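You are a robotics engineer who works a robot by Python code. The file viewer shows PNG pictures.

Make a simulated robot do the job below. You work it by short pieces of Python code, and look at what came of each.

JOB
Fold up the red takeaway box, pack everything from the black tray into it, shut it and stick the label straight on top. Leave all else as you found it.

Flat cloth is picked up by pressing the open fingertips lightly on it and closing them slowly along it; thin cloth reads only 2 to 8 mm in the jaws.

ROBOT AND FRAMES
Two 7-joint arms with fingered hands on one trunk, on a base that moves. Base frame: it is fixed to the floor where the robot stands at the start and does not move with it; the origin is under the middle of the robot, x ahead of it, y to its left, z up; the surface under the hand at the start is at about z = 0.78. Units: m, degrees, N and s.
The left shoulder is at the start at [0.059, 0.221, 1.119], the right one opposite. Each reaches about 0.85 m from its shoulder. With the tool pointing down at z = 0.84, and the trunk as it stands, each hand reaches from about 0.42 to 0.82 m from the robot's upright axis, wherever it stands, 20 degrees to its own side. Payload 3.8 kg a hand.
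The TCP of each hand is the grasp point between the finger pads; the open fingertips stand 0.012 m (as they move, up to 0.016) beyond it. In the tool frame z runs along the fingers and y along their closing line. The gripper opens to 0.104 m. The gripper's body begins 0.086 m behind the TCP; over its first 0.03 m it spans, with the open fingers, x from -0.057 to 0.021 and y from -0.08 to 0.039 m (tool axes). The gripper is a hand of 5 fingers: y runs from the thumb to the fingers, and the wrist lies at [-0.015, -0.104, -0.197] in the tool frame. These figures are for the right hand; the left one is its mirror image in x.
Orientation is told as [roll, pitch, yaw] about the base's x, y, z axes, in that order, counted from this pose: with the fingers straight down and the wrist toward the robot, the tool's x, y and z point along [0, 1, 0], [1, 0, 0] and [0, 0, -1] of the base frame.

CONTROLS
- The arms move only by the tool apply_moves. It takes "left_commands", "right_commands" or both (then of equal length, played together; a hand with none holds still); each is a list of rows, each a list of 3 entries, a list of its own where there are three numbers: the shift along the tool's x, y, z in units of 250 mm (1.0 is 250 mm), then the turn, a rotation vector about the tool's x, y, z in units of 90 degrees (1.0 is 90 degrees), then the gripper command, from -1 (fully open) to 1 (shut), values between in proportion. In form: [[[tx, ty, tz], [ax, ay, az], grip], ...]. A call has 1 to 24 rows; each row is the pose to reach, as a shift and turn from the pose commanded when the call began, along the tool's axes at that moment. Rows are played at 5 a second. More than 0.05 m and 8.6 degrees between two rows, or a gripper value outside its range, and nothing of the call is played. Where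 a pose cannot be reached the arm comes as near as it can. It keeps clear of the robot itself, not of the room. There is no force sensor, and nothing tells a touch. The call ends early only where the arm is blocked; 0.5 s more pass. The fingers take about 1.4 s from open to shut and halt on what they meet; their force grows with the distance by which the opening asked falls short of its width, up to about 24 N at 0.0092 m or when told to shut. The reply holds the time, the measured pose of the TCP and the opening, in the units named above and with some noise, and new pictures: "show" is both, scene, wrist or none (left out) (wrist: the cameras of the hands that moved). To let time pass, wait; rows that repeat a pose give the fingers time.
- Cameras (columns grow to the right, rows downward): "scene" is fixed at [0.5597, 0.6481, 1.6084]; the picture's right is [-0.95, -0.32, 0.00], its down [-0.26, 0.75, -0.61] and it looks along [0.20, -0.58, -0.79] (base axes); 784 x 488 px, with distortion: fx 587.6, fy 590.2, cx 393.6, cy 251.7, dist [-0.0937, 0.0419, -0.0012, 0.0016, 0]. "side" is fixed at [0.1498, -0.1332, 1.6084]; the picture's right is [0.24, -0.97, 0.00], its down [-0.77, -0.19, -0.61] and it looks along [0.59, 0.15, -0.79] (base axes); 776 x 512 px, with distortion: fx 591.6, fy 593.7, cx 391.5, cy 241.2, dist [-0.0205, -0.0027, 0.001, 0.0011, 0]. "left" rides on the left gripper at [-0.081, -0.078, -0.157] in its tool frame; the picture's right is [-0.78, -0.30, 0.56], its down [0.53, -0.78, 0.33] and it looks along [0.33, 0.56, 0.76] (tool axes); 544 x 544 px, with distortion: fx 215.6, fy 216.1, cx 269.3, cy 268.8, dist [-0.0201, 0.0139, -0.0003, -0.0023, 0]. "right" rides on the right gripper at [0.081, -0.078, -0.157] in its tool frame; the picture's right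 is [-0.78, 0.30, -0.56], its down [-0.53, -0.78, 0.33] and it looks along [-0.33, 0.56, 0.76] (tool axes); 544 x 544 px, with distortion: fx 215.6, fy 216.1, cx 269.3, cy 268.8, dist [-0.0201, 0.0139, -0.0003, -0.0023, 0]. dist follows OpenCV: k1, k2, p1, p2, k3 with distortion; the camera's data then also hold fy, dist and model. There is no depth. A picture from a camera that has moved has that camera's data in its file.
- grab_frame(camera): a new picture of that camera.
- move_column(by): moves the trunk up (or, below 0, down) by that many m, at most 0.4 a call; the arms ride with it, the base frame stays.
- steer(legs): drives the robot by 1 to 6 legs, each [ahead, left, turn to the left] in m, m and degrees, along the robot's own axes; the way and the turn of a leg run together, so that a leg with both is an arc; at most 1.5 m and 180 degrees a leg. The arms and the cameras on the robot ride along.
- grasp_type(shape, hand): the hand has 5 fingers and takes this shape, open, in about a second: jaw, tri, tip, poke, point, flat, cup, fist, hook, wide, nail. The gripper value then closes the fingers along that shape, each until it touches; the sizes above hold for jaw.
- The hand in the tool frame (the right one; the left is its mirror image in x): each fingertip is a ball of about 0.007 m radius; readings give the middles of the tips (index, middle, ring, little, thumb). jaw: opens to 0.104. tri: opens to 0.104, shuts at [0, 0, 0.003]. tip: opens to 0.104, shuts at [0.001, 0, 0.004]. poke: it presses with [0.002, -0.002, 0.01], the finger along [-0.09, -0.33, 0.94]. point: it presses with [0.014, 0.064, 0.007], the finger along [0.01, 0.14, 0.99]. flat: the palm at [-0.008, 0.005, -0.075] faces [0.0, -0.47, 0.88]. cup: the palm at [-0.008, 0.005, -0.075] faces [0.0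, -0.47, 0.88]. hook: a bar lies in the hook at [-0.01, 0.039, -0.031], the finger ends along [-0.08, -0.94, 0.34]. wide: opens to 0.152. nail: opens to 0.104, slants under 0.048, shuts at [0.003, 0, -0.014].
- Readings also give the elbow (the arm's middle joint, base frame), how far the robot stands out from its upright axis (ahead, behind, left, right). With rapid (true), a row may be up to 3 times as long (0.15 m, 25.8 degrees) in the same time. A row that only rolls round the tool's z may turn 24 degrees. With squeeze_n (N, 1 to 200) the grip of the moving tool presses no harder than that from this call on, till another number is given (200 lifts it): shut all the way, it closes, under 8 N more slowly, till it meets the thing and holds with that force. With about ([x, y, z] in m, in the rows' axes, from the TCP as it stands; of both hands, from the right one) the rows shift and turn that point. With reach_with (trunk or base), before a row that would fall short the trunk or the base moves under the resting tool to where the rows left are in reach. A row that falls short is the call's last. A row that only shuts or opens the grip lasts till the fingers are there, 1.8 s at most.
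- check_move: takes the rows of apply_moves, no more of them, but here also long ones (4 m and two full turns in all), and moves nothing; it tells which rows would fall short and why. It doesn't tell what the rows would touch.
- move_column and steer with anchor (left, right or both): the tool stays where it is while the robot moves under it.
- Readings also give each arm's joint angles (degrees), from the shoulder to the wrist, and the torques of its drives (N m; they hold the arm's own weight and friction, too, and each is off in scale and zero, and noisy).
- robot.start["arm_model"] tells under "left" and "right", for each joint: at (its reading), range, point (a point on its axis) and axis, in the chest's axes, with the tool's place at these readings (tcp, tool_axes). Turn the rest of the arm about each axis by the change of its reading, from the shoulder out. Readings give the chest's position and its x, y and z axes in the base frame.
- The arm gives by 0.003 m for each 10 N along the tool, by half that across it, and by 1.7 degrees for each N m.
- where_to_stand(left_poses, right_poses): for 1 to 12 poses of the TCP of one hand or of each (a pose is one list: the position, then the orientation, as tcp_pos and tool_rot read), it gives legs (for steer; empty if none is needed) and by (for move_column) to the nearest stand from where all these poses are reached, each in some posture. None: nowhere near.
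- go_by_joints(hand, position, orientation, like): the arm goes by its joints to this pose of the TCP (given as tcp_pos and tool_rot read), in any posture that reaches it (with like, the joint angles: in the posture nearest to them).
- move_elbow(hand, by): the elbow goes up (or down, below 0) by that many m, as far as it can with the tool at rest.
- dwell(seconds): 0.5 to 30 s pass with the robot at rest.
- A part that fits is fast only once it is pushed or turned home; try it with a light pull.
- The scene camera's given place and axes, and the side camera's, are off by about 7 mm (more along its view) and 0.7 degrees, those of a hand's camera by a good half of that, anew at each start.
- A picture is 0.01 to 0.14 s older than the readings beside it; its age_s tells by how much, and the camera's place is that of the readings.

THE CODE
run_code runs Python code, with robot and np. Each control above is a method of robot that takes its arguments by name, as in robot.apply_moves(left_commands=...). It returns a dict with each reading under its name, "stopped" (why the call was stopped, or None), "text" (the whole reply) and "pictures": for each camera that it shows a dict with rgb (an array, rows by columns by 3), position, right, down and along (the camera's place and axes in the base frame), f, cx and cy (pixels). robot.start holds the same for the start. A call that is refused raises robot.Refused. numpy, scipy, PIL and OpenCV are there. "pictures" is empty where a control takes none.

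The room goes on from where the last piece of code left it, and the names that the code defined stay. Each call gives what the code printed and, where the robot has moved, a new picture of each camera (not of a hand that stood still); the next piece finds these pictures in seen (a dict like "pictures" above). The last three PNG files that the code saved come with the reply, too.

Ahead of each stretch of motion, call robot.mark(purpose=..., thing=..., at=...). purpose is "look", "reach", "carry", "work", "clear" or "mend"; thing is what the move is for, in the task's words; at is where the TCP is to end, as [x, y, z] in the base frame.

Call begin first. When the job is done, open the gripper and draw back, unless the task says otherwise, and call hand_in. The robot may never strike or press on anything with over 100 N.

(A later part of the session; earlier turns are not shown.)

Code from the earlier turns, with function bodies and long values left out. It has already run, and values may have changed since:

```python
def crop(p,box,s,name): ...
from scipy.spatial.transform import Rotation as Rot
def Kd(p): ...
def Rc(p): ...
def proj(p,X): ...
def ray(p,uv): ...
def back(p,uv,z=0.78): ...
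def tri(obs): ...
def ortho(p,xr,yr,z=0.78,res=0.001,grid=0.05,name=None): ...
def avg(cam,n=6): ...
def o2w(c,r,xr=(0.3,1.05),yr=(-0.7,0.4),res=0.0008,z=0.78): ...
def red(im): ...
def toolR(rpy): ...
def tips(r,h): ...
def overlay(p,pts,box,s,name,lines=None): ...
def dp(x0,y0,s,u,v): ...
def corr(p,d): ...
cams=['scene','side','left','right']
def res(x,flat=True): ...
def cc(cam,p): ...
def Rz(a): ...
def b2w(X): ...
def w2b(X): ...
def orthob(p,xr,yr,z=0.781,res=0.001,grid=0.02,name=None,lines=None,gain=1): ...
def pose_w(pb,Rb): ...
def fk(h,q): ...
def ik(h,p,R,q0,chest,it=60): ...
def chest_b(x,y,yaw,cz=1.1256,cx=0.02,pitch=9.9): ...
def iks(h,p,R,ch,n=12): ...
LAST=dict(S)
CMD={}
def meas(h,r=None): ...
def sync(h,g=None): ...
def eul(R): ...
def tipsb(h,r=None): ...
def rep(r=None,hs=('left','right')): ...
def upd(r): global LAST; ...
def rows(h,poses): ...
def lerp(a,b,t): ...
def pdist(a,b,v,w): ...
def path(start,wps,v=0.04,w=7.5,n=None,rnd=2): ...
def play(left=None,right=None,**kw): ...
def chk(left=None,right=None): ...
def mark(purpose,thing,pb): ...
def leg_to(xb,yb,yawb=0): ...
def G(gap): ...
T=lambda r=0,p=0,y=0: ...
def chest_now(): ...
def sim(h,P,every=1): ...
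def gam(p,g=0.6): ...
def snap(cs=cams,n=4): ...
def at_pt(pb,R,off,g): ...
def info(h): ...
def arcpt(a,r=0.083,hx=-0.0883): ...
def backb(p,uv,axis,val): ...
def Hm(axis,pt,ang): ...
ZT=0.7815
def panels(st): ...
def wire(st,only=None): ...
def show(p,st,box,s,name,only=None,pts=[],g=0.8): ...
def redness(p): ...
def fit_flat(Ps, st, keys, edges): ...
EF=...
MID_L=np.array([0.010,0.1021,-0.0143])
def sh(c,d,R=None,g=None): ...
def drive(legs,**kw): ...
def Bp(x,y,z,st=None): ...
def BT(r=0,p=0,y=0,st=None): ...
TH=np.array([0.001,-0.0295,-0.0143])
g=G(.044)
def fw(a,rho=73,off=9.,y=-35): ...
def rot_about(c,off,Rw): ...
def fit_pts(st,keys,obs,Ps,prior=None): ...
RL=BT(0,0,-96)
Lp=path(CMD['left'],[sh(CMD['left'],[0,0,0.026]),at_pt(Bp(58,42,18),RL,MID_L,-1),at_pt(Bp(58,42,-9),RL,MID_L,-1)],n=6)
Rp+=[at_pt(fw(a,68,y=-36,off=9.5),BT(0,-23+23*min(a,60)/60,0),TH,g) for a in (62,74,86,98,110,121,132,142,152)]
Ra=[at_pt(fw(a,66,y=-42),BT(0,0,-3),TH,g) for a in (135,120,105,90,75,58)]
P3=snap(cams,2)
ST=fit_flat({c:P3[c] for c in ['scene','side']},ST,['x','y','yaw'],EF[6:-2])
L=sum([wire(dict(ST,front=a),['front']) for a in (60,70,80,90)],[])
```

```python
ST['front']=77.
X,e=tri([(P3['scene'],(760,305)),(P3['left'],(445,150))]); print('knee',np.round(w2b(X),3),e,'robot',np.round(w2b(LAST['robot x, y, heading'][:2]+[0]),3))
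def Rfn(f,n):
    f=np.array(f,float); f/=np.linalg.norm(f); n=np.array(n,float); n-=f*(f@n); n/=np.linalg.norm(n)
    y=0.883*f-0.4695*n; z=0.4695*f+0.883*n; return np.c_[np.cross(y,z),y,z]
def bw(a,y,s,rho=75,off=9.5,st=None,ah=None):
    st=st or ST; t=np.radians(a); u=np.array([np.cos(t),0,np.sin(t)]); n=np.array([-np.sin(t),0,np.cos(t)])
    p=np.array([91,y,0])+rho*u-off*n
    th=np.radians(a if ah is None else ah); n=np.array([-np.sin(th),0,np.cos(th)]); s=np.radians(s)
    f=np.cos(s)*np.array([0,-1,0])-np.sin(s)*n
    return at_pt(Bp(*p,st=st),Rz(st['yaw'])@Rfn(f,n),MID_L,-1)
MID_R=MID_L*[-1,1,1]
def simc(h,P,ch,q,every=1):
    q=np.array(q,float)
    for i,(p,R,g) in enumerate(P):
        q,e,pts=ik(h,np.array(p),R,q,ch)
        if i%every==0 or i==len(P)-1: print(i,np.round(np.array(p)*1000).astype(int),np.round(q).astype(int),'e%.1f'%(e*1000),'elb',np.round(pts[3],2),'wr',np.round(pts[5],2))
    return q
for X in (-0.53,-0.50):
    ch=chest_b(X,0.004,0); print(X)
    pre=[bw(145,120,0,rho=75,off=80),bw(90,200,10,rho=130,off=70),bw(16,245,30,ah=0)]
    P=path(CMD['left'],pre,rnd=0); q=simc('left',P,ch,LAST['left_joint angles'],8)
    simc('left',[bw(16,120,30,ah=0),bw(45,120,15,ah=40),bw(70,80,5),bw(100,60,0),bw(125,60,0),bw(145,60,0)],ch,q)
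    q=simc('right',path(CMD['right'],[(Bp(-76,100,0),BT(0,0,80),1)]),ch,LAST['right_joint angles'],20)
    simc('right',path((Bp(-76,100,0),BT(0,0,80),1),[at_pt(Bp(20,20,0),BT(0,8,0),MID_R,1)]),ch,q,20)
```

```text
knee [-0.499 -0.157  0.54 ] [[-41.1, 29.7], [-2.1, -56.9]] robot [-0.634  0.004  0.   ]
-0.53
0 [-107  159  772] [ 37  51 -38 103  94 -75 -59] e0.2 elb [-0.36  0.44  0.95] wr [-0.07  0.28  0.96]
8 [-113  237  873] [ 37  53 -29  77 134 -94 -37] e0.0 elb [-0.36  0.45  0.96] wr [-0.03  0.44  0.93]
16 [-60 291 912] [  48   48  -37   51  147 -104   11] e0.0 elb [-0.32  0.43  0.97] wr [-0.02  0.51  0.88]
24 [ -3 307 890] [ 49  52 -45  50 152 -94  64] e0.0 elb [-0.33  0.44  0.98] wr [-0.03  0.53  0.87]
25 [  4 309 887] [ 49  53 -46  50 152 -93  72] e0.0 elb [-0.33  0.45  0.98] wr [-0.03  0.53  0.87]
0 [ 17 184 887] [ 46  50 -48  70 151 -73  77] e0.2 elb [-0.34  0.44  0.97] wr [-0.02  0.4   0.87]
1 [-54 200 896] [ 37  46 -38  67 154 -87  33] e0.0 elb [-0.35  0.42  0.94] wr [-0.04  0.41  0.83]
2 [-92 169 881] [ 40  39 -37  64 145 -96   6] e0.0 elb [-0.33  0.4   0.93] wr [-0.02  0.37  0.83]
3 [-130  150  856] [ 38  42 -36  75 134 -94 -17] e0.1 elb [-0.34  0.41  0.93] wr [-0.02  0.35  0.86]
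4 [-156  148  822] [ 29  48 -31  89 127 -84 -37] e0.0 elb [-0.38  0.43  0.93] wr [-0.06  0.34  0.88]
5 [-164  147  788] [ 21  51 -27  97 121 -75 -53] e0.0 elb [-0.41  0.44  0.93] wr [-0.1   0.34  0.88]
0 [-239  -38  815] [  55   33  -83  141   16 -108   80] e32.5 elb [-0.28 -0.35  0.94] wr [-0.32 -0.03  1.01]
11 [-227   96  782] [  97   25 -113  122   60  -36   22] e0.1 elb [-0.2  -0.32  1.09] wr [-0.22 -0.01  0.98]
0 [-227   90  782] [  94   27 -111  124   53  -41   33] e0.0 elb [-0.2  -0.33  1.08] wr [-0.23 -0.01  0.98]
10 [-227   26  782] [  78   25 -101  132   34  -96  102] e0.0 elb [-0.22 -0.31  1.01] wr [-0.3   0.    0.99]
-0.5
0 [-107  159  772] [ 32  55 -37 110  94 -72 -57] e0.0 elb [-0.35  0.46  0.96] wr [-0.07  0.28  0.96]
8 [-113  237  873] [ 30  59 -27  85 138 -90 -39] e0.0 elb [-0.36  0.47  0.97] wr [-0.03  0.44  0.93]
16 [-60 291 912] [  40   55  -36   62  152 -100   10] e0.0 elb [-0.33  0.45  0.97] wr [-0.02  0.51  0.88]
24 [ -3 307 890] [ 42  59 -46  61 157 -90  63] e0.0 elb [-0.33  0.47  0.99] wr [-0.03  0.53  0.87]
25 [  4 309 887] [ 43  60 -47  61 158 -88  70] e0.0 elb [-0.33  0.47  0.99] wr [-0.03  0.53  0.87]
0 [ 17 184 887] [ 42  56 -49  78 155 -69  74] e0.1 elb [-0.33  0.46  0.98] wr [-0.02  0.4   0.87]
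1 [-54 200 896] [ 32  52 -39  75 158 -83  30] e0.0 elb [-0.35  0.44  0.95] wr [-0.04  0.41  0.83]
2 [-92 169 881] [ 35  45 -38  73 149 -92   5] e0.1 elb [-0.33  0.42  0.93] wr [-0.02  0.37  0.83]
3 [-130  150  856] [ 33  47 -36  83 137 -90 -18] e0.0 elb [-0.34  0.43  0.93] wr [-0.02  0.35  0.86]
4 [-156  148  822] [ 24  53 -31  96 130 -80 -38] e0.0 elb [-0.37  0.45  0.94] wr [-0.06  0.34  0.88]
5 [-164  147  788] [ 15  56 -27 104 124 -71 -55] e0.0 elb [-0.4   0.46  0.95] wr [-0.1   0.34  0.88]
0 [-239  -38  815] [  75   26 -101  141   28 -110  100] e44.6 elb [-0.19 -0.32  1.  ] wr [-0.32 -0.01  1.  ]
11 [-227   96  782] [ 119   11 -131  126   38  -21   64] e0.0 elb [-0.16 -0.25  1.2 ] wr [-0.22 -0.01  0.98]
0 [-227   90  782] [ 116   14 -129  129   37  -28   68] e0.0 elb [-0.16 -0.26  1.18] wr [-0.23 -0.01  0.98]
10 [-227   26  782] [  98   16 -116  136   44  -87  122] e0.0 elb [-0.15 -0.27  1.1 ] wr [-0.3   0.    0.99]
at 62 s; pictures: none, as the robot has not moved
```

```python
def bw(a,y,s,dv=0,rho=70,off=9.5,st=None,ah=None,z=None):
    st=st or ST; t=np.radians(a); u=np.array([np.cos(t),0,np.sin(t)]); n=np.array([-np.sin(t),0,np.cos(t)])
    p=np.array([91,y,0])+rho*u-off*n
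    if z is not None: p[2]=z
    th=np.radians(a if ah is None else ah); n=np.array([-np.sin(th),0,np.cos(th)]); u=np.array([np.cos(th),0,np.sin(th)]); s=np.radians(s); dv=np.radians(dv)
    f=np.cos(s)*(np.cos(dv)*np.array([0,-1,0])-np.sin(dv)*u)-np.sin(s)*n
    return at_pt(Bp(*p,st=st),Rz(st['yaw'])@Rfn(f,n),MID_L,-1)
mark('clear','red takeaway box',CMD['right'][0]+[0,0,0.06])
r=play(path(CMD['left'],[sh(CMD['left'],[-0.02,0.03,0.075])],n=3),path(CMD['right'],[sh(CMD['right'],[0,0,0.062])],n=3))
mark('reach','back wall of the red takeaway box',CMD['left'][0]+[0.08,0,0])
drive([[0.08,0,0]])
Lp=path(CMD['left'],[bw(90,200,0,8,rho=120,off=50),bw(30,245,22,0,rho=75,ah=15,z=70),bw(0,247,30,0,rho=65,ah=0,z=14)],w=8.2)
Rp=[CMD['right']]*4+path(CMD['right'],[(Bp(-45,60,110),BT(0,0,60),1),(Bp(-72,100,50),BT(0,0,80),1),(Bp(-76,100,2),BT(0,0,80),1)],n=18)
print(len(Lp)); sim('left',Lp,3); sim('right',Rp,4); c=chk(Lp,Rp)
```

```text
left p [-127.2  184.2  833.8] rpy [  0.2  -0.2 -93.3] err [-5.1  4.8  0.6] [-0.2 -0.2  0. ] gap 0.0962 flat q [54, 45, -40, 90, 92, -85, -64]
right p [-238.6  -46.8  882.6] rpy [ 0.2 -0.3  2.8] err [1.6 3.2 2.2] [ 0.2 -0.3 -0.2] gap 0.0443 nail q [56, 36, -62, 137, 27, -105, 71]
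stand [-559.1    3.1] -0.1 None
left p [-49.6 183.2 834.1] rpy [  0.1  -0.2 -93.3] err [-3.1  6.1  0.9] [-0.2 -0.1  0.1] gap 0.0962 flat q [54, 45, -40, 90, 92, -85, -64]
right p [-161.2  -48.4  881.7] rpy [ 0.2 -0.3  2.8] err [3.7 3.7 1.3] [ 0.2 -0.3 -0.1] gap 0.0443 nail q [56, 36, -62, 137, 27, -105, 71]
23
0 [-50 187 841] [ 57  43 -41  83  95 -90 -60] e0.0 elb [-0.32  0.41  0.98]
3 [-62 217 864] [  62   40  -40   66  105 -102  -50] e0.0 elb [-0.3   0.39  0.99]
6 [-72 246 887] [  66   37  -41   49  114 -112  -38] e0.1 elb [-0.28  0.38  1.  ]
9 [-78 273 907] [  84   41  -95   34  161 -112  -34] e0.5 elb [-0.27  0.39  1.05]
10 [-77 279 912] [  81   42  -90   35  161 -112  -26] e5.7 elb [-0.28  0.4   1.05]
11 [-76 286 917] [  78   44  -84   35  161 -112  -17] e9.0 elb [-0.28  0.4   1.04]
12 [-74 292 922] [  74   45  -79   35  161 -112   -9] e10.7 elb [-0.29  0.41  1.03]
13 [-70 297 925] [  71   45  -74   35  161 -112    0] e10.8 elb [-0.3   0.41  1.02]
14 [-67 302 928] [  69   46  -70   34  161 -112    8] e9.2 elb [-0.3   0.41  1.01]
15 [-60 305 930] [  67   45  -66   33  161 -112   16] e6.9 elb [-0.3   0.41  1.01]
16 [-53 308 932] [  66   44  -64   31  161 -112   24] e3.3 elb [-0.3   0.41  1.  ]
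18 [-39 312 933] [  62   47  -58   35  161 -107   40] e0.0 elb [-0.32  0.42  1.  ]
21 [-15 314 913] [ 57  52 -56  44 160 -96  63] e0.0 elb [-0.34  0.44  1.  ]
22 [ -6 310 890] [ 58  50 -59  41 158 -95  69] e0.0 elb [-0.33  0.43  1.  ]
0 [-165  -52  880] [  56   37  -62  138   27 -105   71] e0.1 elb [-0.31 -0.38  0.96]
4 [-167  -43  881] [  56   37  -62  138   29 -102   68] e0.0 elb [-0.31 -0.38  0.96]
8 [-176   -8  885] [ 58  37 -62 137  36 -91  52] e0.0 elb [-0.3  -0.38  0.97]
12 [-185   28  886] [ 61  35 -63 133  46 -82  35] e0.0 elb [-0.29 -0.37  0.97]
16 [-198   64  876] [ 63  31 -66 126  56 -75  16] e0.0 elb [-0.28 -0.35  0.97]
20 [-225   97  810] [ 59  27 -73 118  59 -66  -4] e0.0 elb [-0.29 -0.33  0.95]
21 [-227   96  784] [ 57  27 -75 116  57 -63  -6] e0.0 elb [-0.29 -0.33  0.94]
left hand would fall short: row 12, 13, 14, 15, 16, 17, 18, 19, 20, 21, 22, 23 (row 12: joint 5, 6 at its end (1 is at the shoulder); short by 0.009 m and 8.0 degrees; another posture of the arm reaches the last pose; with reach_with the robot looks for a place from which the rows are in reach)
left fingertips at the last pose, as now bent (base frame): [[0.681, 0.155, 0.796], [0.657, 0.148, 0.791], [0.636, 0.16, 0.796], [0.619, 0.183, 0.812], [0.715, 0.19, 0.819]]
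right fingertips at the last pose, as now bent (base frame): [[0.422, 0.06, 0.799], [0.421, 0.026, 0.832], [0.435, 0.017, 0.841], [0.445, 0.013, 0.847], [0.403, 0.004, 0.8]]
at 64 s; pictures: scene, right, left, side
```

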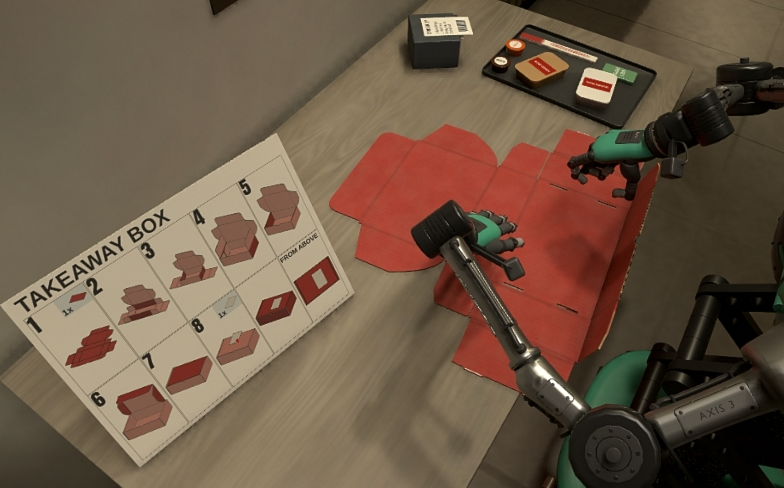

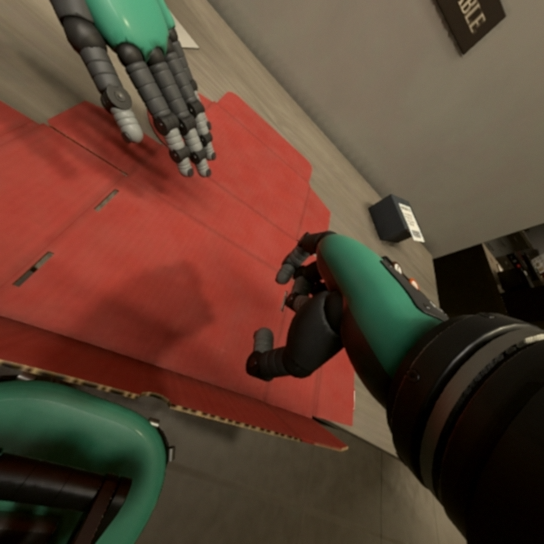

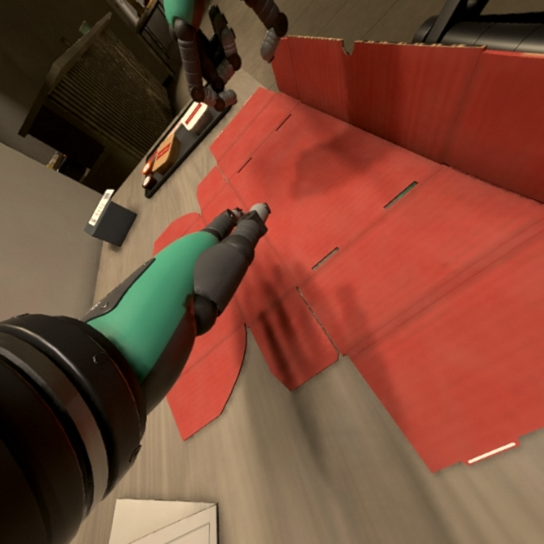

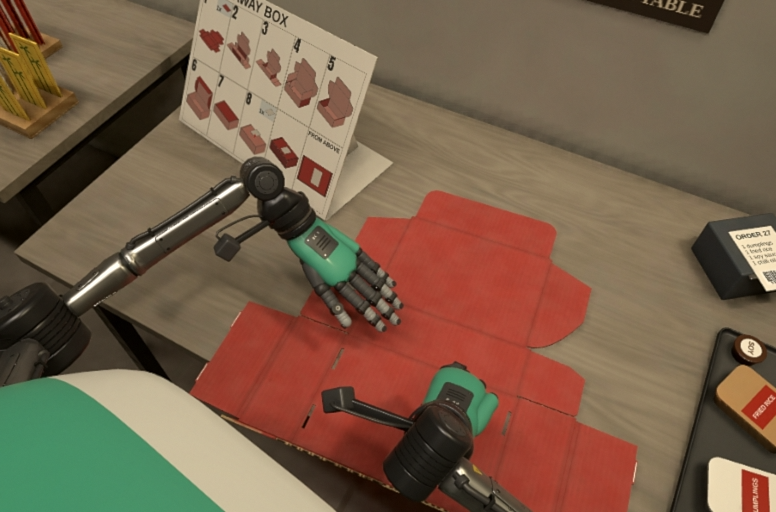

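```python
sync('left');sync('right')
Lp=path(CMD['left'],[bw(90,190,22,10,rho=100,off=70),bw(30,245,30,0,rho=75,ah=15,z=60),bw(0,247,30,0,rho=65,ah=0,z=14)],w=8.2)
Rp=[CMD['right']]*4+path(CMD['right'],[(Bp(-45,60,110),BT(0,0,60),1),(Bp(-72,100,50),BT(0,0,80),1),(Bp(-76,100,2),BT(0,0,80),1)],n=len(Lp)-4)
fold=[bw(0,128,22,0,65,z=26),bw(30,126,14,6,66),bw(50,120,3,14,68),bw(70,90,-2,14,72),bw(90,60,-4,10,74),bw(120,50,-6,5,74),bw(155,50,-8,0,74)]
print(len(Lp)); sim('left',Lp,4); c=chk(Lp,Rp)
q=simc('left',Lp[-1:]+fold,chest_now(),[58,50,-59,41,158,-95,69])
c=chk(Lp[1::2]+fold)
```

```text
24
0 [-53 189 839] [ 55  44 -39  86  96 -88 -60] e0.0 elb [-0.33  0.41  0.98]
4 [-67 211 860] [ 54  44 -35  73 110 -94 -44] e0.0 elb [-0.33  0.41  0.98]
8 [-77 233 881] [ 50  46 -32  66 122 -95 -24] e0.0 elb [-0.34  0.42  0.97]
12 [-79 255 900] [ 43  50 -29  64 134 -92   0] e0.0 elb [-0.37  0.43  0.97]
16 [-62 277 917] [ 42  52 -31  62 142 -91  27] e0.0 elb [-0.38  0.44  0.97]
20 [-33 299 925] [ 45  53 -35  56 146 -92  55] e0.0 elb [-0.37  0.44  0.98]
23 [ -6 310 890] [ 52  47 -41  41 145 -98  73] e0.1 elb [-0.34  0.42  0.98]
left hand would fall short: row 24 (row 24: joint 6 at its end (1 is at the shoulder); short by 0.026 m and 329.0 degrees; another posture of the arm reaches the last pose; with reach_with the robot looks for a place from which the rows are in reach)
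left fingertips at the last pose, as now bent (base frame): [[0.683, 0.148, 0.796], [0.658, 0.141, 0.791], [0.638, 0.154, 0.796], [0.62, 0.177, 0.811], [0.716, 0.183, 0.818]]
right fingertips at the last pose, as now bent (base frame): [[0.416, 0.057, 0.798], [0.416, 0.023, 0.831], [0.43, 0.014, 0.84], [0.44, 0.01, 0.846], [0.398, 0.001, 0.799]]
0 [ -6 310 890] [ 58  50 -59  41 158 -95  69] e0.0 elb [-0.33  0.43  1.  ] wr [-0.04  0.53  0.87]
1 [  5 204 895] [ 51  46 -54  56 161 -81  70] e0.1 elb [-0.34  0.42  0.97] wr [-0.03  0.42  0.85]
2 [-34 208 883] [  55   35  -52   37  154 -101   38] e0.0 elb [-0.31  0.37  0.96] wr [-0.01  0.42  0.82]
3 [-51 211 891] [  68   32  -73   27  161 -112   17] e13.3 elb [-0.27  0.35  0.99] wr [0.02 0.41 0.85]
4 [-79 183 894] [  70   33  -74   36  155 -109    1] e0.0 elb [-0.27  0.36  1.  ] wr [0.04 0.37 0.88]
5 [-111  153  881] [ 66  43 -72  60 151 -95 -13] e0.0 elb [-0.3  0.4  1. ] wr [0.01 0.34 0.9 ]
6 [-147  143  840] [ 61  53 -69  80 142 -80 -36] e0.0 elb [-0.34  0.44  1.  ] wr [-0.04  0.33  0.91]
7 [-157  145  782] [ 53  61 -66  95 131 -62 -64] e0.0 elb [-0.38  0.46  1.01] wr [-0.1   0.32  0.91]
left hand would fall short: row 12, 14, 15, 16 (row 12: joint 6 at its end (1 is at the shoulder); short by 0.036 m and 317.0 degrees; another posture of the arm reaches the last pose; with reach_with the robot looks for a place from which the rows are in reach)
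left fingertips at the last pose, as now bent (base frame): [[0.488, -0.025, 0.839], [0.506, -0.039, 0.827], [0.528, -0.032, 0.819], [0.551, -0.009, 0.81], [0.473, 0.023, 0.857]]
at 64 s; pictures: scene, side
```

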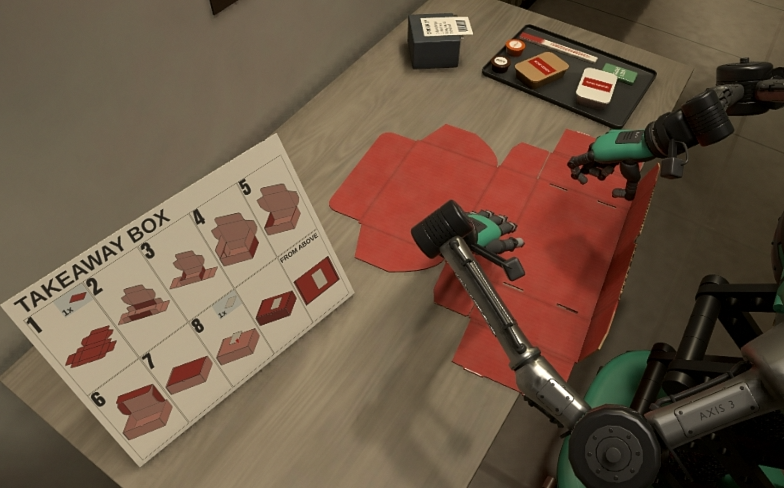

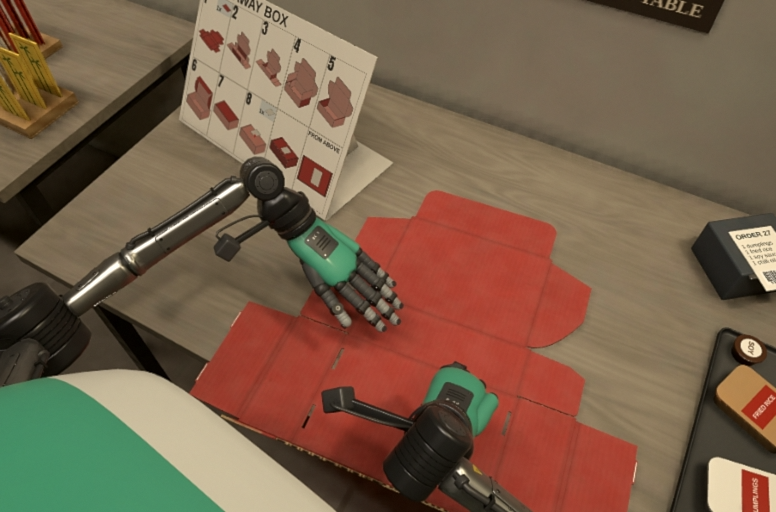

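```python
fold=[bw(0,128,22,0,65,z=26),bw(30,126,18,13,66),bw(50,120,5,16,68),bw(70,90,-2,13,72),bw(90,60,-4,8,74),bw(120,50,-6,2,74),bw(155,50,-8,0,74)]
for stand in [(-0.555,0.035,-12),(-0.54,0.04,-15)]:
    ch=chest_b(*stand); print(stand)
    simc('left',Lp[-1:]+fold,ch,[50,50,-45,55,148,-90,69])
    simc('right',[Rp[-1],at_pt(Bp(20,20,0),BT(0,8,0),MID_R,1)],ch,[57,27,-75,116,57,-63,-6])
```

```text
(-0.555, 0.035, -12)
0 [ -6 310 890] [ 22  67 -26  64 161 -85  69] e0.1 elb [-0.35  0.49  1.  ] wr [-0.04  0.53  0.87]
1 [  5 204 895] [ 23  58 -27  74 160 -73  70] e0.0 elb [-0.34  0.46  0.96] wr [-0.03  0.42  0.85]
2 [-29 201 890] [ 34  51 -29  63 147 -92  46] e0.0 elb [-0.31  0.43  0.95] wr [0.01 0.42 0.85]
3 [-52 207 895] [  41   46  -30   54  142 -106   29] e0.0 elb [-0.28  0.41  0.95] wr [0.04 0.41 0.86]
4 [-79 183 893] [  39   45  -28   62  138 -103   14] e0.0 elb [-0.29  0.41  0.94] wr [0.03 0.38 0.87]
5 [-111  154  878] [ 32  47 -24  76 133 -95  -2] e0.0 elb [-0.31  0.42  0.94] wr [0.01 0.34 0.89]
6 [-145  144  836] [ 21  51 -19  90 125 -86 -27] e0.1 elb [-0.34  0.44  0.94] wr [-0.03  0.33  0.9 ]
7 [-157  145  782] [  5  56 -10 107 112 -69 -53] e0.0 elb [-0.39  0.47  0.95] wr [-0.1   0.32  0.91]
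0 [-227   96  784] [ 60  20 -78 112  63 -64 -15] e0.0 elb [-0.34 -0.31  0.94] wr [-0.22 -0.01  0.98]
1 [-227   26  782] [  45   19  -74  126   15 -100   64] e0.0 elb [-0.39 -0.3   0.89] wr [-0.3   0.    0.99]
(-0.54, 0.04, -15)
0 [ -6 310 890] [  1  68  -7  71 161 -83  68] e0.0 elb [-0.35  0.5   1.  ] wr [-0.04  0.53  0.87]
1 [  5 204 895] [  8  58 -13  81 159 -72  71] e0.0 elb [-0.34  0.47  0.96] wr [-0.03  0.42  0.85]
2 [-29 201 890] [ 21  53 -16  71 146 -90  47] e0.0 elb [-0.31  0.44  0.95] wr [0.01 0.42 0.85]
3 [-52 207 895] [  29   48  -18   63  141 -103   31] e0.0 elb [-0.28  0.42  0.94] wr [0.04 0.41 0.86]
4 [-79 183 893] [  27   47  -16   71  136 -102   16] e0.2 elb [-0.29  0.42  0.93] wr [0.03 0.38 0.87]
5 [-111  154  878] [ 20  47 -12  83 131 -95   0] e0.0 elb [-0.31  0.42  0.92] wr [0.01 0.34 0.89]
6 [-145  144  836] [  9  48  -6  97 121 -87 -25] e0.1 elb [-0.34  0.44  0.92] wr [-0.03  0.33  0.9 ]
7 [-157  145  782] [ -7  49   4 112 106 -73 -50] e0.0 elb [-0.4   0.46  0.93] wr [-0.1   0.32  0.91]
0 [-227   96  784] [ 59  19 -79 113  63 -65 -16] e0.0 elb [-0.34 -0.31  0.94] wr [-0.22 -0.01  0.98]
1 [-227   26  782] [  45   18  -76  127   14 -100   63] e0.0 elb [-0.39 -0.3   0.89] wr [-0.3   0.    0.99]
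at 64 s; pictures: none, as the robot has not moved
```

```python
def play(left=None,right=None,**kw):
    P={h:list(v) for h,v in (('left',left),('right',right)) if v}
    n=max(len(v) for v in P.values())
    for h in P: P[h]+= [P[h][-1]]*(n-len(P[h]))
    k=int(np.ceil(n/24))
    while True:
        cuts=np.linspace(0,n,k+1).round().astype(int); ok=True
        for h in P:
            Q=[CMD[h]]+P[h]
            for a,b in zip(cuts[:-1],cuts[1:]):
                if max(Rot.from_matrix(Q[a][1].T@Q[i][1]).magnitude() for i in range(a,b+1))>np.radians(165): ok=False
        if ok: break
        k+=1
    for a,b in zip(cuts[:-1],cuts[1:]):
        r=upd(robot.apply_moves(**{h+'_commands':rows(h,P[h][a:b]) for h in P},**kw))
        for h in P: CMD[h]=(np.array(P[h][b-1][0],float),P[h][b-1][1],P[h][b-1][2])
        if r['stopped']:
            for h in P: sync(h)
            break
    rep(r); return r
def rows(h,poses):
    p0,Rr,g0=CMD[h]; out=[]; prev=np.zeros(3)
    for p,R,g in poses:
        v=Rot.from_matrix(Rr.T@R).as_rotvec(); m=np.linalg.norm(v)
        if m>1e-6:
            alt=v*(1-2*np.pi/m)
            if np.linalg.norm(alt-prev)<np.linalg.norm(v-prev): v=alt
        prev=v; out.append([((Rr.T@(np.array(p)-p0))/0.25).tolist(),(v/(np.pi/2)).tolist(),float(np.clip(g,-1,1))])
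    return out
drive([[0.005,0.005,-11]]); sync('left');sync('right')
Lp=path(CMD['left'],[bw(90,190,22,10,rho=100,off=70),bw(30,245,30,0,rho=75,ah=15,z=60),bw(0,247,30,0,rho=65,ah=0,z=14)],w=8.2)
Rp=[CMD['right']]*5+path(CMD['right'],[(Bp(-45,60,110),BT(0,0,60),1),(Bp(-72,100,50),BT(0,0,80),1),(Bp(-76,100,2),BT(0,0,80),1)],n=len(Lp)-5)
c=chk(Lp,Rp)
if 'short' not in c['text']:
    r=play(Lp,Rp); info('left'); info('right'); print(w2b(LAST['left_elbow']))
```

```text
stand [-552.9    5.1] -11.3 None
left p [-17.9  85.1 834.6] rpy [   0.    -0.2 -104.6] err [0.2 2.3 0.5] [ 0.   0.1 -0.1] gap 0.0962 flat q [54, 45, -40, 90, 92, -85, -64]
right p [-172.4 -118.5  882. ] rpy [ 0.1  0.1 -8.4] err [0.2 4.1 0.3] [-0.   0.4 -0. ] gap 0.0443 nail q [56, 36, -62, 137, 27, -105, 71]
every row is in reach
left fingertips at the last pose, as now bent (base frame): [[0.682, 0.149, 0.796], [0.658, 0.142, 0.79], [0.637, 0.154, 0.795], [0.619, 0.177, 0.811], [0.716, 0.184, 0.818]]
right fingertips at the last pose, as now bent (base frame): [[0.416, 0.055, 0.797], [0.415, 0.022, 0.83], [0.429, 0.013, 0.839], [0.439, 0.008, 0.845], [0.397, -0.001, 0.798]]
left p [ -8.3 309.5 891.8] rpy [179.8  57.9 -84.3] err [-2.  -0.2  2.1] [-0.1  0.1 -0.1] gap 0.0962 flat q [19, 56, -6, 58, 142, -95, 77]
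right p [-223.    97.8  782.5] rpy [-0.1  0.2 85.7] err [ 4.1  1.3 -1. ] [-0.2 -0.1 -0.3] gap 0.0002 nail q [60, 16, -78, 109, 60, -64, -12]
left tips_tool [[-11.6, 95.9, -24.4], [10.8, 105.4, -18.9], [33.0, 97.6, -24.3], [54.1, 72.8, -32.4], [-40.3, 56.0, -46.8]] 
   tips [[6.2, 280.5, 797.6], [-15.1, 268.6, 792.5], [-38.1, 275.0, 796.3], [-61.1, 292.8, 813.0], [30.7, 323.4, 819.4]] 
   tq [6.96, 11.79, 6.02, 3.15, 1.13, -0.16, -0.13]
right tips_tool [[3.5, 2.9, -13.8], [-8.1, -4.0, -55.8], [-24.2, -7.1, -63.1], [-35.4, -7.2, -67.8], [3.1, -5.7, -14.9]] 
   tips [[-226.3, 101.0, 796.3], [-215.3, 93.4, 838.3], [-199.5, 89.1, 845.7], [-188.3, 88.2, 850.4], [-226.5, 92.4, 797.4]] 
   tq [9.67, -3.05, 6.72, 4.35, 0.02, 0.7, 0.05]
[-0.34757182  0.43534162  0.9605    ]
at 72 s; pictures: scene, right, left, side
```

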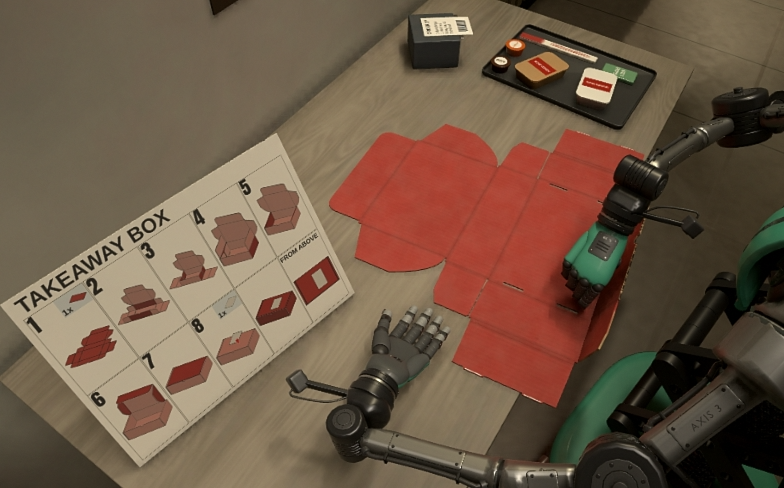

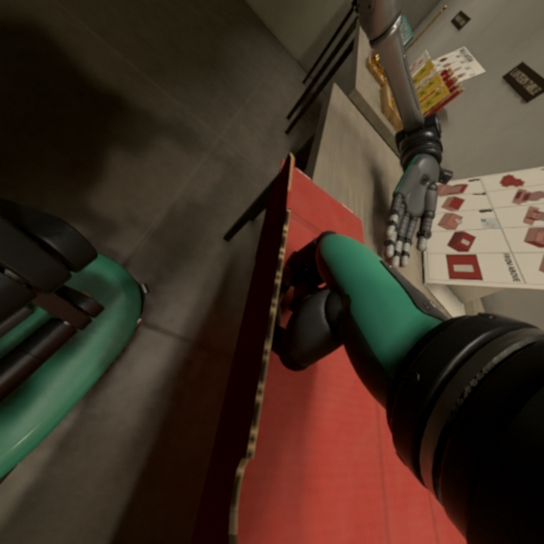

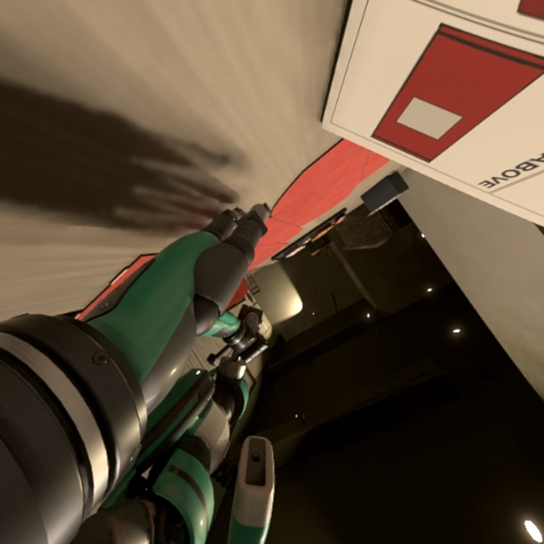

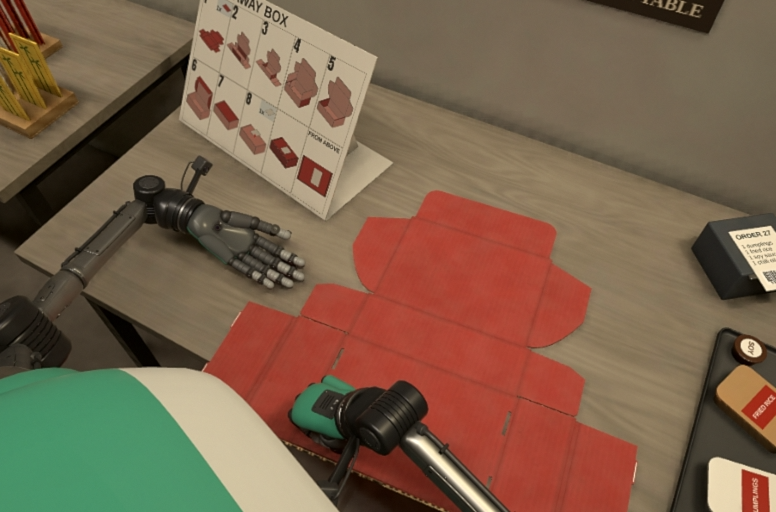

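```python
MID_L=np.array([0.0108,0.1054,-0.0189])
sync('right')
mark('work','base of the red takeaway box',CMD['right'][0]+[0,0,-0.014])
r=play(right=path(CMD['right'],[sh(CMD['right'],[-0.001,0,-0.0135])],n=5)); info('right')
P3=snap(cams,2)
# add tilt about the table edge to the model
def panels(st):
    g=lambda k: st.get(k,0.)
    B=np.eye(4); B[:3,:3]=Rz(g('yaw')); B[:3,3]=[g('x'),g('y'),ZT*1000+g('z')]
    B=Hm([0,-1,0],[-202,0,780],g('tilt'))@B@Hm([1,0,0],[0,0,0],g('roll'))
    out={}
    def add(n,M,pts): p=np.array([[a,b,0,1] for a,b in pts],float); out[n]=(p@M.T)[:,:3]/1000; out['M'+n]=M
    add('base',B,[(-91,-138),(91,-138),(91,138),(-91,138)])
    Fm=B@Hm([0,1,0],[-91,0,0],g('front')); Bm=B@Hm([0,-1,0],[91,0,0],g('back'))
    add('front',Fm,[(-91,-134.5),(-174,-134.5),(-174,134.5),(-91,134.5)]); add('back',Bm,[(91,-134.5),(174,-134.5),(174,134.5),(91,134.5)])
    Lm=Bm@Hm([0,-1,0],[174,0,0],g('lid')); add('lid',Lm,[(174,-127),(353,-127),(353,127),(174,127)])
    add('tuck',Lm@Hm([0,-1,0],[353,0,0],g('tuck')),[(353,-122),(412,-122),(425,-117),(430,-105),(430,105),(425,117),(412,122),(353,122)])
    for s,n in ((1,'L'),(-1,'R')):
        add('eF'+n,Fm@Hm([s,0,0],[0,s*134.5,0],g('eF'+n)),[(-93.5,s*134.5),(-94,s*221.5),(-156,s*221.5),(-167,s*197),(-171.5,s*134.5)])
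        add('eB'+n,Bm@Hm([s,0,0],[0,s*134.5,0],g('eB'+n)),[(93.5,s*134.5),(94,s*221.5),(156,s*221.5),(167,s*197),(171.5,s*134.5)])
        add('d'+n,Lm@Hm([s,0,0],[0,s*127,0],g('d'+n)),[(176,s*127),(181,s*146),(194,s*163),(220,s*183),(252,s*200.5),(320,s*200.5),(346,s*127)])
        Om=B@Hm([s,0,0],[0,s*138,0],g('o'+n)); add('o'+n,Om,[(-91.5,s*138),(-91.5,s*221.5),(91.5,s*221.5),(91.5,s*138)])
        Im=Om@Hm([s,0,0],[0,s*221.5,0],g('i'+n)/2)@Hm([s,0,0],[0,s*227.5,0],g('i'+n)/2); add('i'+n,Im,[(-88,s*227.5),(-86,s*308),(86,s*308),(88,s*227.5)])
        for k in (1,-1): add('slot%s%d'%(n,k),B,[(k*30,s*129.5),(k*66,s*129.5),(k*66,s*134),(k*30,s*134)])
    return out
s2=dict(ST,tilt=10,back=-14,lid=-2)
show(P3['scene'],s2,(310,100,690,420),3,'a.png'); show(P3['side'],s2,(180,160,660,512),2.5,'b.png')
```

```text
left p [ -8.1 309.3 891.8] rpy [180.  58. -84.] err [-1.9 -0.4  2.1] [-0. -0. -0.] gap 0.0962 flat q [19, 56, -6, 58, 142, -95, 77]
right p [-227.    95.4  772.7] rpy [-0.2 -0.2 86.1] err [-3.  -2.4  3.7] [ 0.4 -0.1  0.4] gap 0.0002 nail q [58, 16, -79, 109, 59, -63, -13]
right tips_tool [[3.5, 2.9, -13.8], [-8.5, -2.0, -58.2], [-25.3, -4.2, -66.6], [-36.7, -4.5, -70.2], [1.7, -6.0, -14.8]] 
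   tips [[-230.4, 98.5, 786.5], [-218.9, 92.6, 830.9], [-202.3, 89.3, 839.4], [-191.0, 88.2, 843.0], [-229.2, 89.5, 787.5]] 
   tq [7.5, -2.02, 3.23, 3.17, 0.22, -0.12, 0.03]
at 74 s; pictures: scene, right, side, a.png, b.png
```

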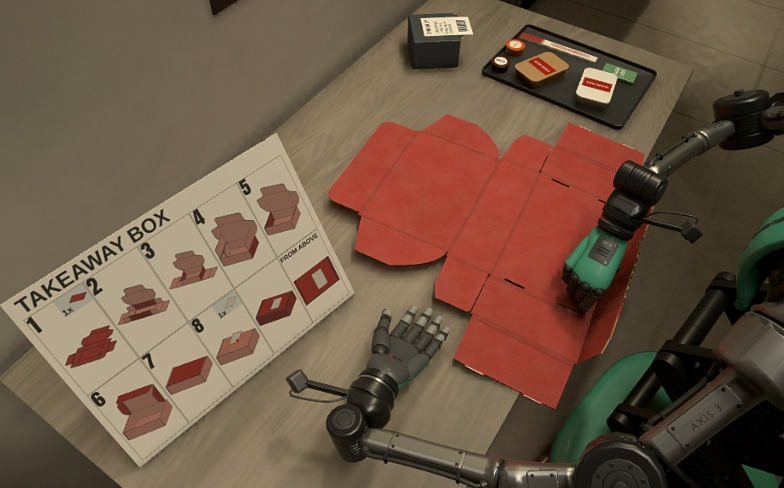

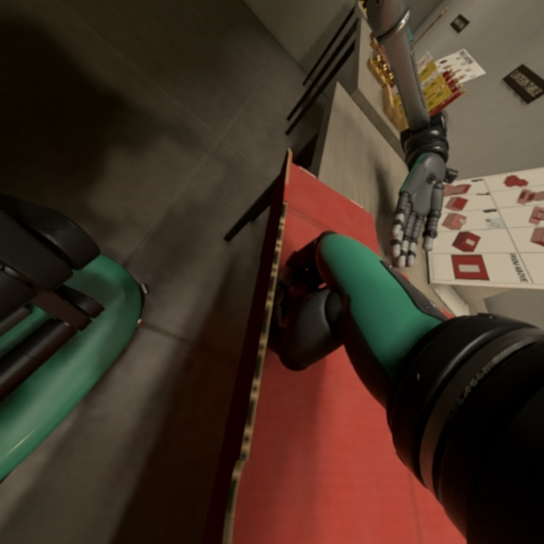

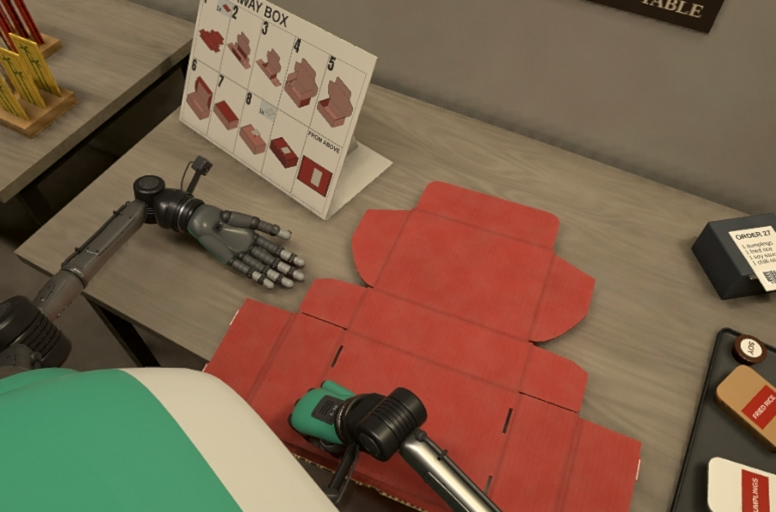

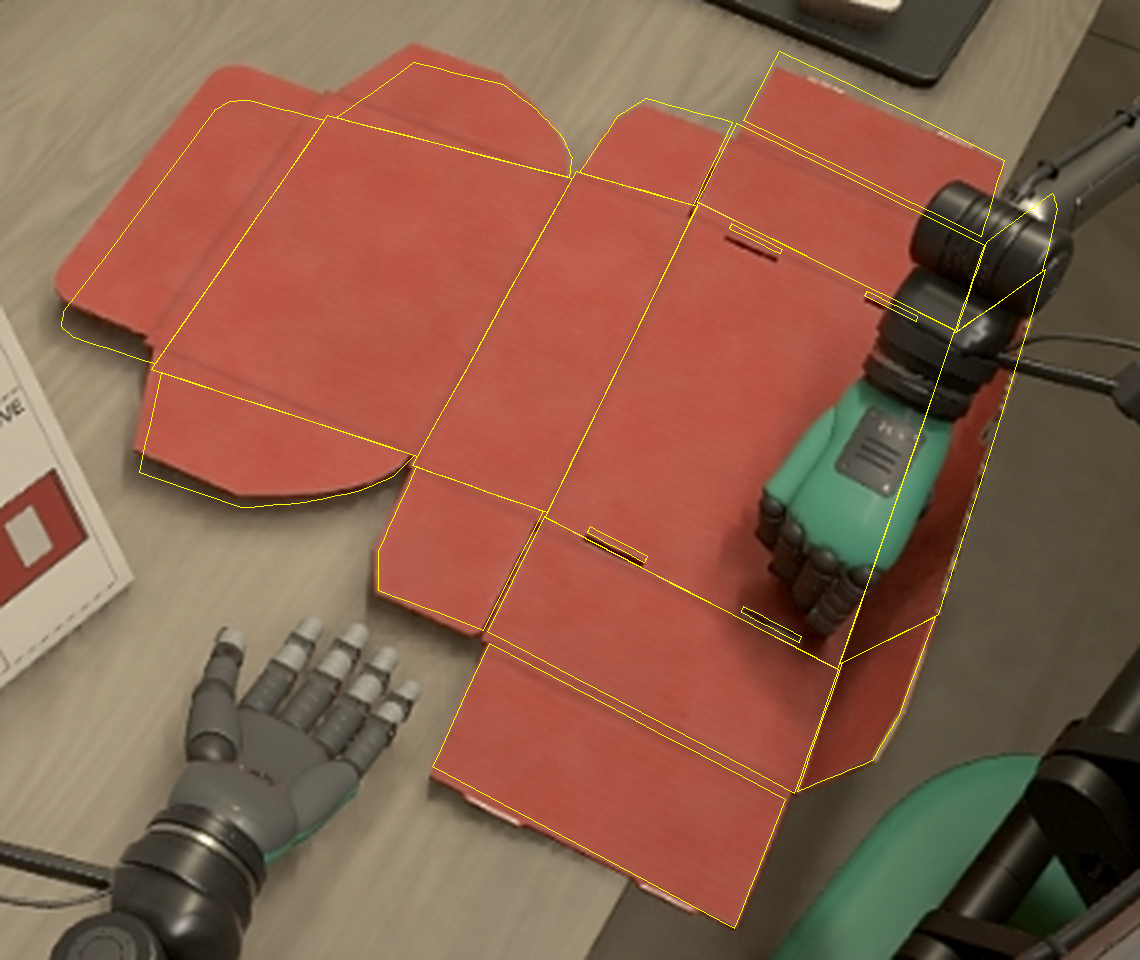

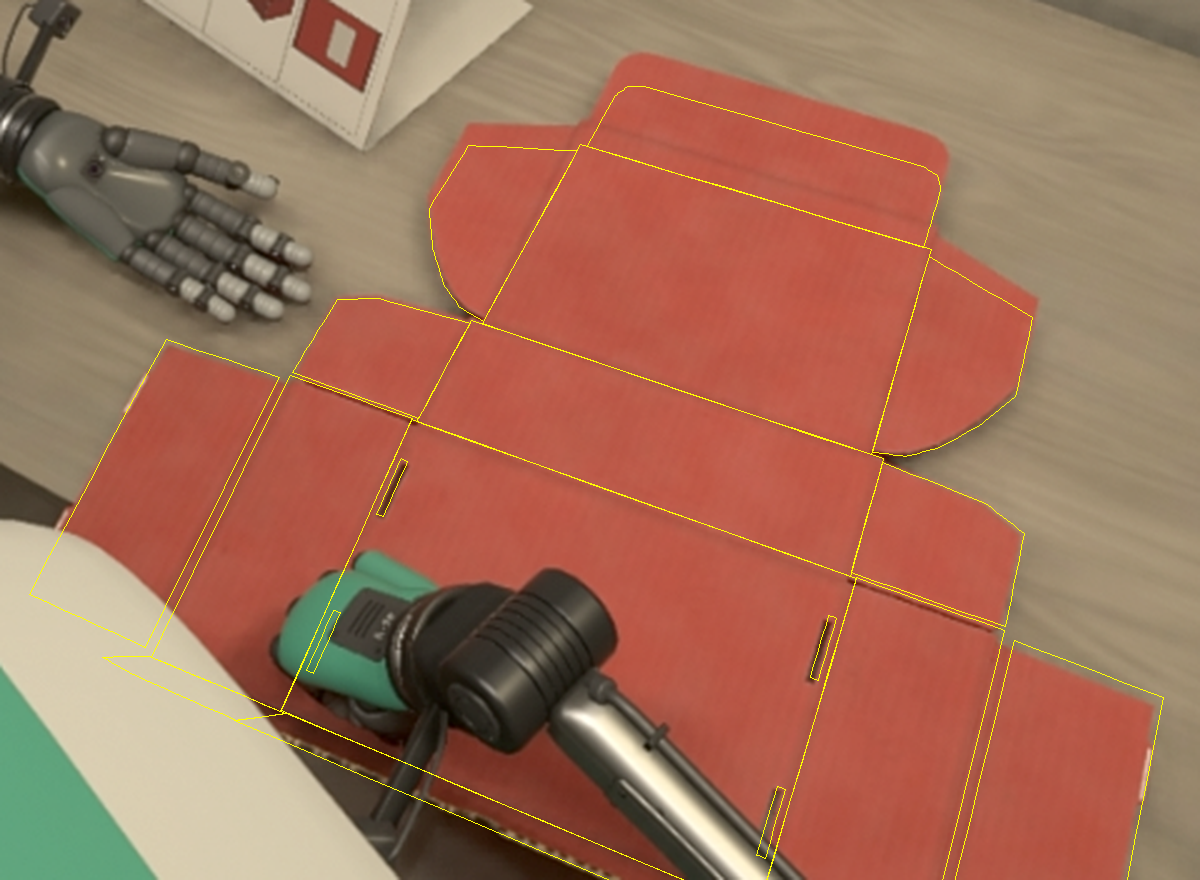

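```python
s2=fit_flat({c:P3[c] for c in ['scene','side']},dict(ST,tilt=8,back=-6,lid=-2),['x','y','yaw','tilt','back','lid'],EF[6:-2]+[('eBL',2,3),('eBR',2,3),('eBL',3,4),('eBR',3,4),('dL',3,4),('dR',3,4)])
pn=panels(s2); print(np.round(pn['eBL']*1000),np.round(pn['dL']*1000))
show(P3['scene'],s2,(310,100,690,420),3,'a.png')
```

```text
138 rms 0.26 {'x': -141.19, 'y': 6.52, 'yaw': 5.75, 'tilt': 6.35, 'back': -3.92, 'lid': -0.75}
[[-63. 150. 797.]
 [-71. 236. 796.]
 [ -9. 243. 799.]
 [  4. 219. 799.]
 [ 15. 158. 800.]] [[ 20. 151. 800.]
 [ 23. 170. 800.]
 [ 34. 188. 800.]
 [ 58. 211. 801.]
 [ 88. 231. 802.]
 [156. 238. 804.]
 [189. 167. 805.]]
at 74 s; pictures: a.png
```

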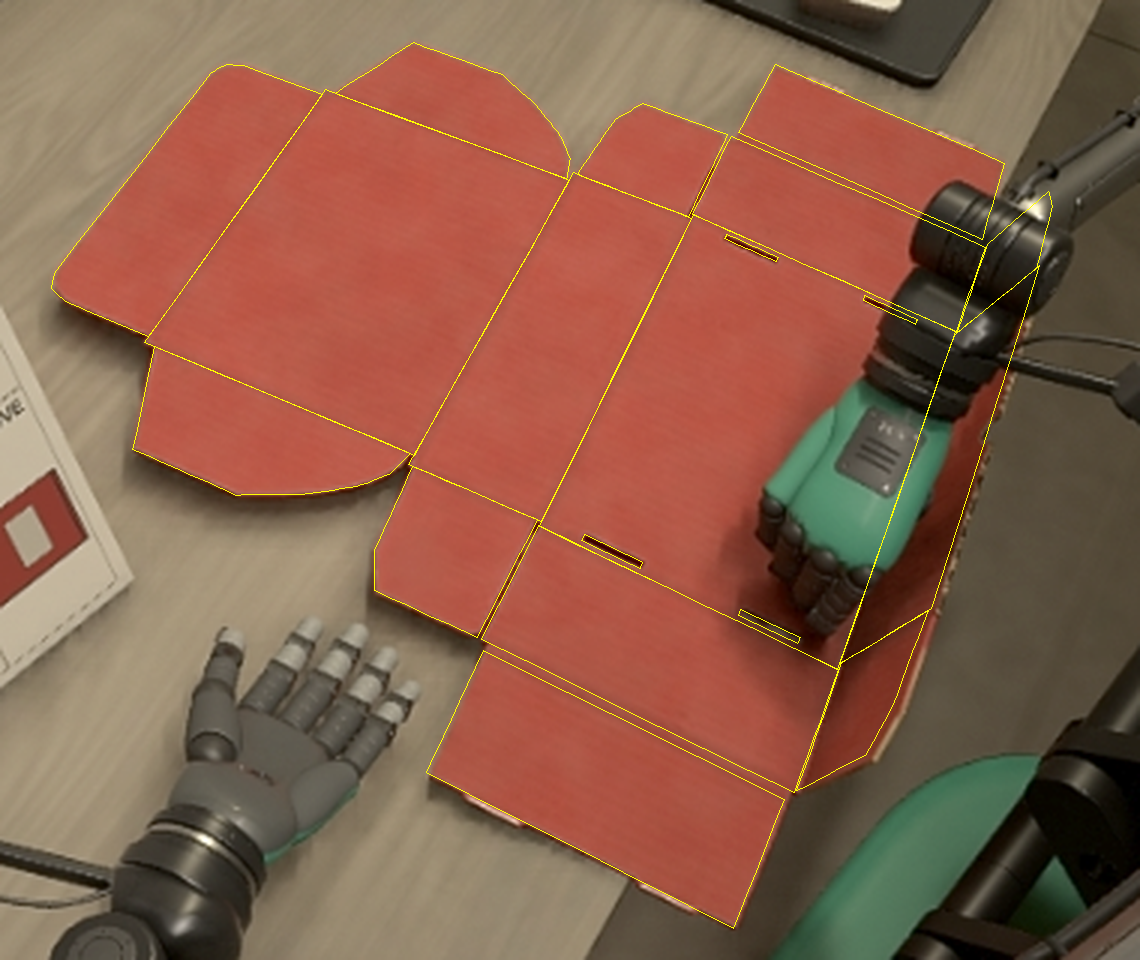

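```python
r=play(right=path(CMD['right'],[sh(CMD['right'],[0.001,0,-0.005])],n=3)); info('right')
P3=snap(['scene','side'],2)
EB=EF[6:-2]+[('eBL',2,3),('eBR',2,3),('eBL',3,4),('eBR',3,4),('dL',3,4),('dR',3,4)]
s2=fit_flat(P3,dict(s2,tilt=15),['x','y','yaw','tilt','back','lid'],EB)
pn=panels(s2); print(np.round(pn['eBL']*1000),np.round(pn['dL']*1000))
show(P3['scene'],s2,(310,60,690,420),3,'a.png')
```

```text
left p [ -7.4 308.9 891.9] rpy [-179.9   58.   -84.1] err [-1.2 -0.8  2.2] [ 0.  -0.1 -0.2] gap 0.0962 flat q [19, 56, -6, 58, 142, -95, 77]
right p [-226.2   97.5  769.2] rpy [-0.3 -0.2 86.1] err [-3.2 -0.3  5.2] [ 0.4 -0.2  0.4] gap 0.0002 nail q [58, 16, -80, 108, 59, -63, -14]
right tips_tool [[3.5, 2.9, -13.8], [-8.5, -2.0, -58.2], [-25.3, -4.2, -66.6], [-36.7, -4.5, -70.2], [1.7, -6.0, -14.8]] 
   tips [[-229.6, 100.6, 783.0], [-218.2, 94.7, 827.4], [-201.6, 91.3, 835.9], [-190.3, 90.3, 839.6], [-228.4, 91.5, 784.0]] 
   tq [7.93, -2.6, 4.06, 1.77, -0.35, 0.34, -0.1]
137 rms 0.3 {'x': -141.35, 'y': 6.49, 'yaw': 5.82, 'tilt': 15.92, 'back': -3.54, 'lid': -0.93}
[[-68. 150. 820.]
 [-76. 236. 817.]
 [-15. 243. 831.]
 [ -2. 219. 834.]
 [  8. 158. 836.]] [[ 13. 151. 837.]
 [ 16. 170. 838.]
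 [ 27. 188. 840.]
 [ 51. 211. 845.]
 [ 80. 231. 850.]
 [146. 238. 864.]
 [179. 168. 871.]]
at 75 s; pictures: scene, right, side, a.png
```

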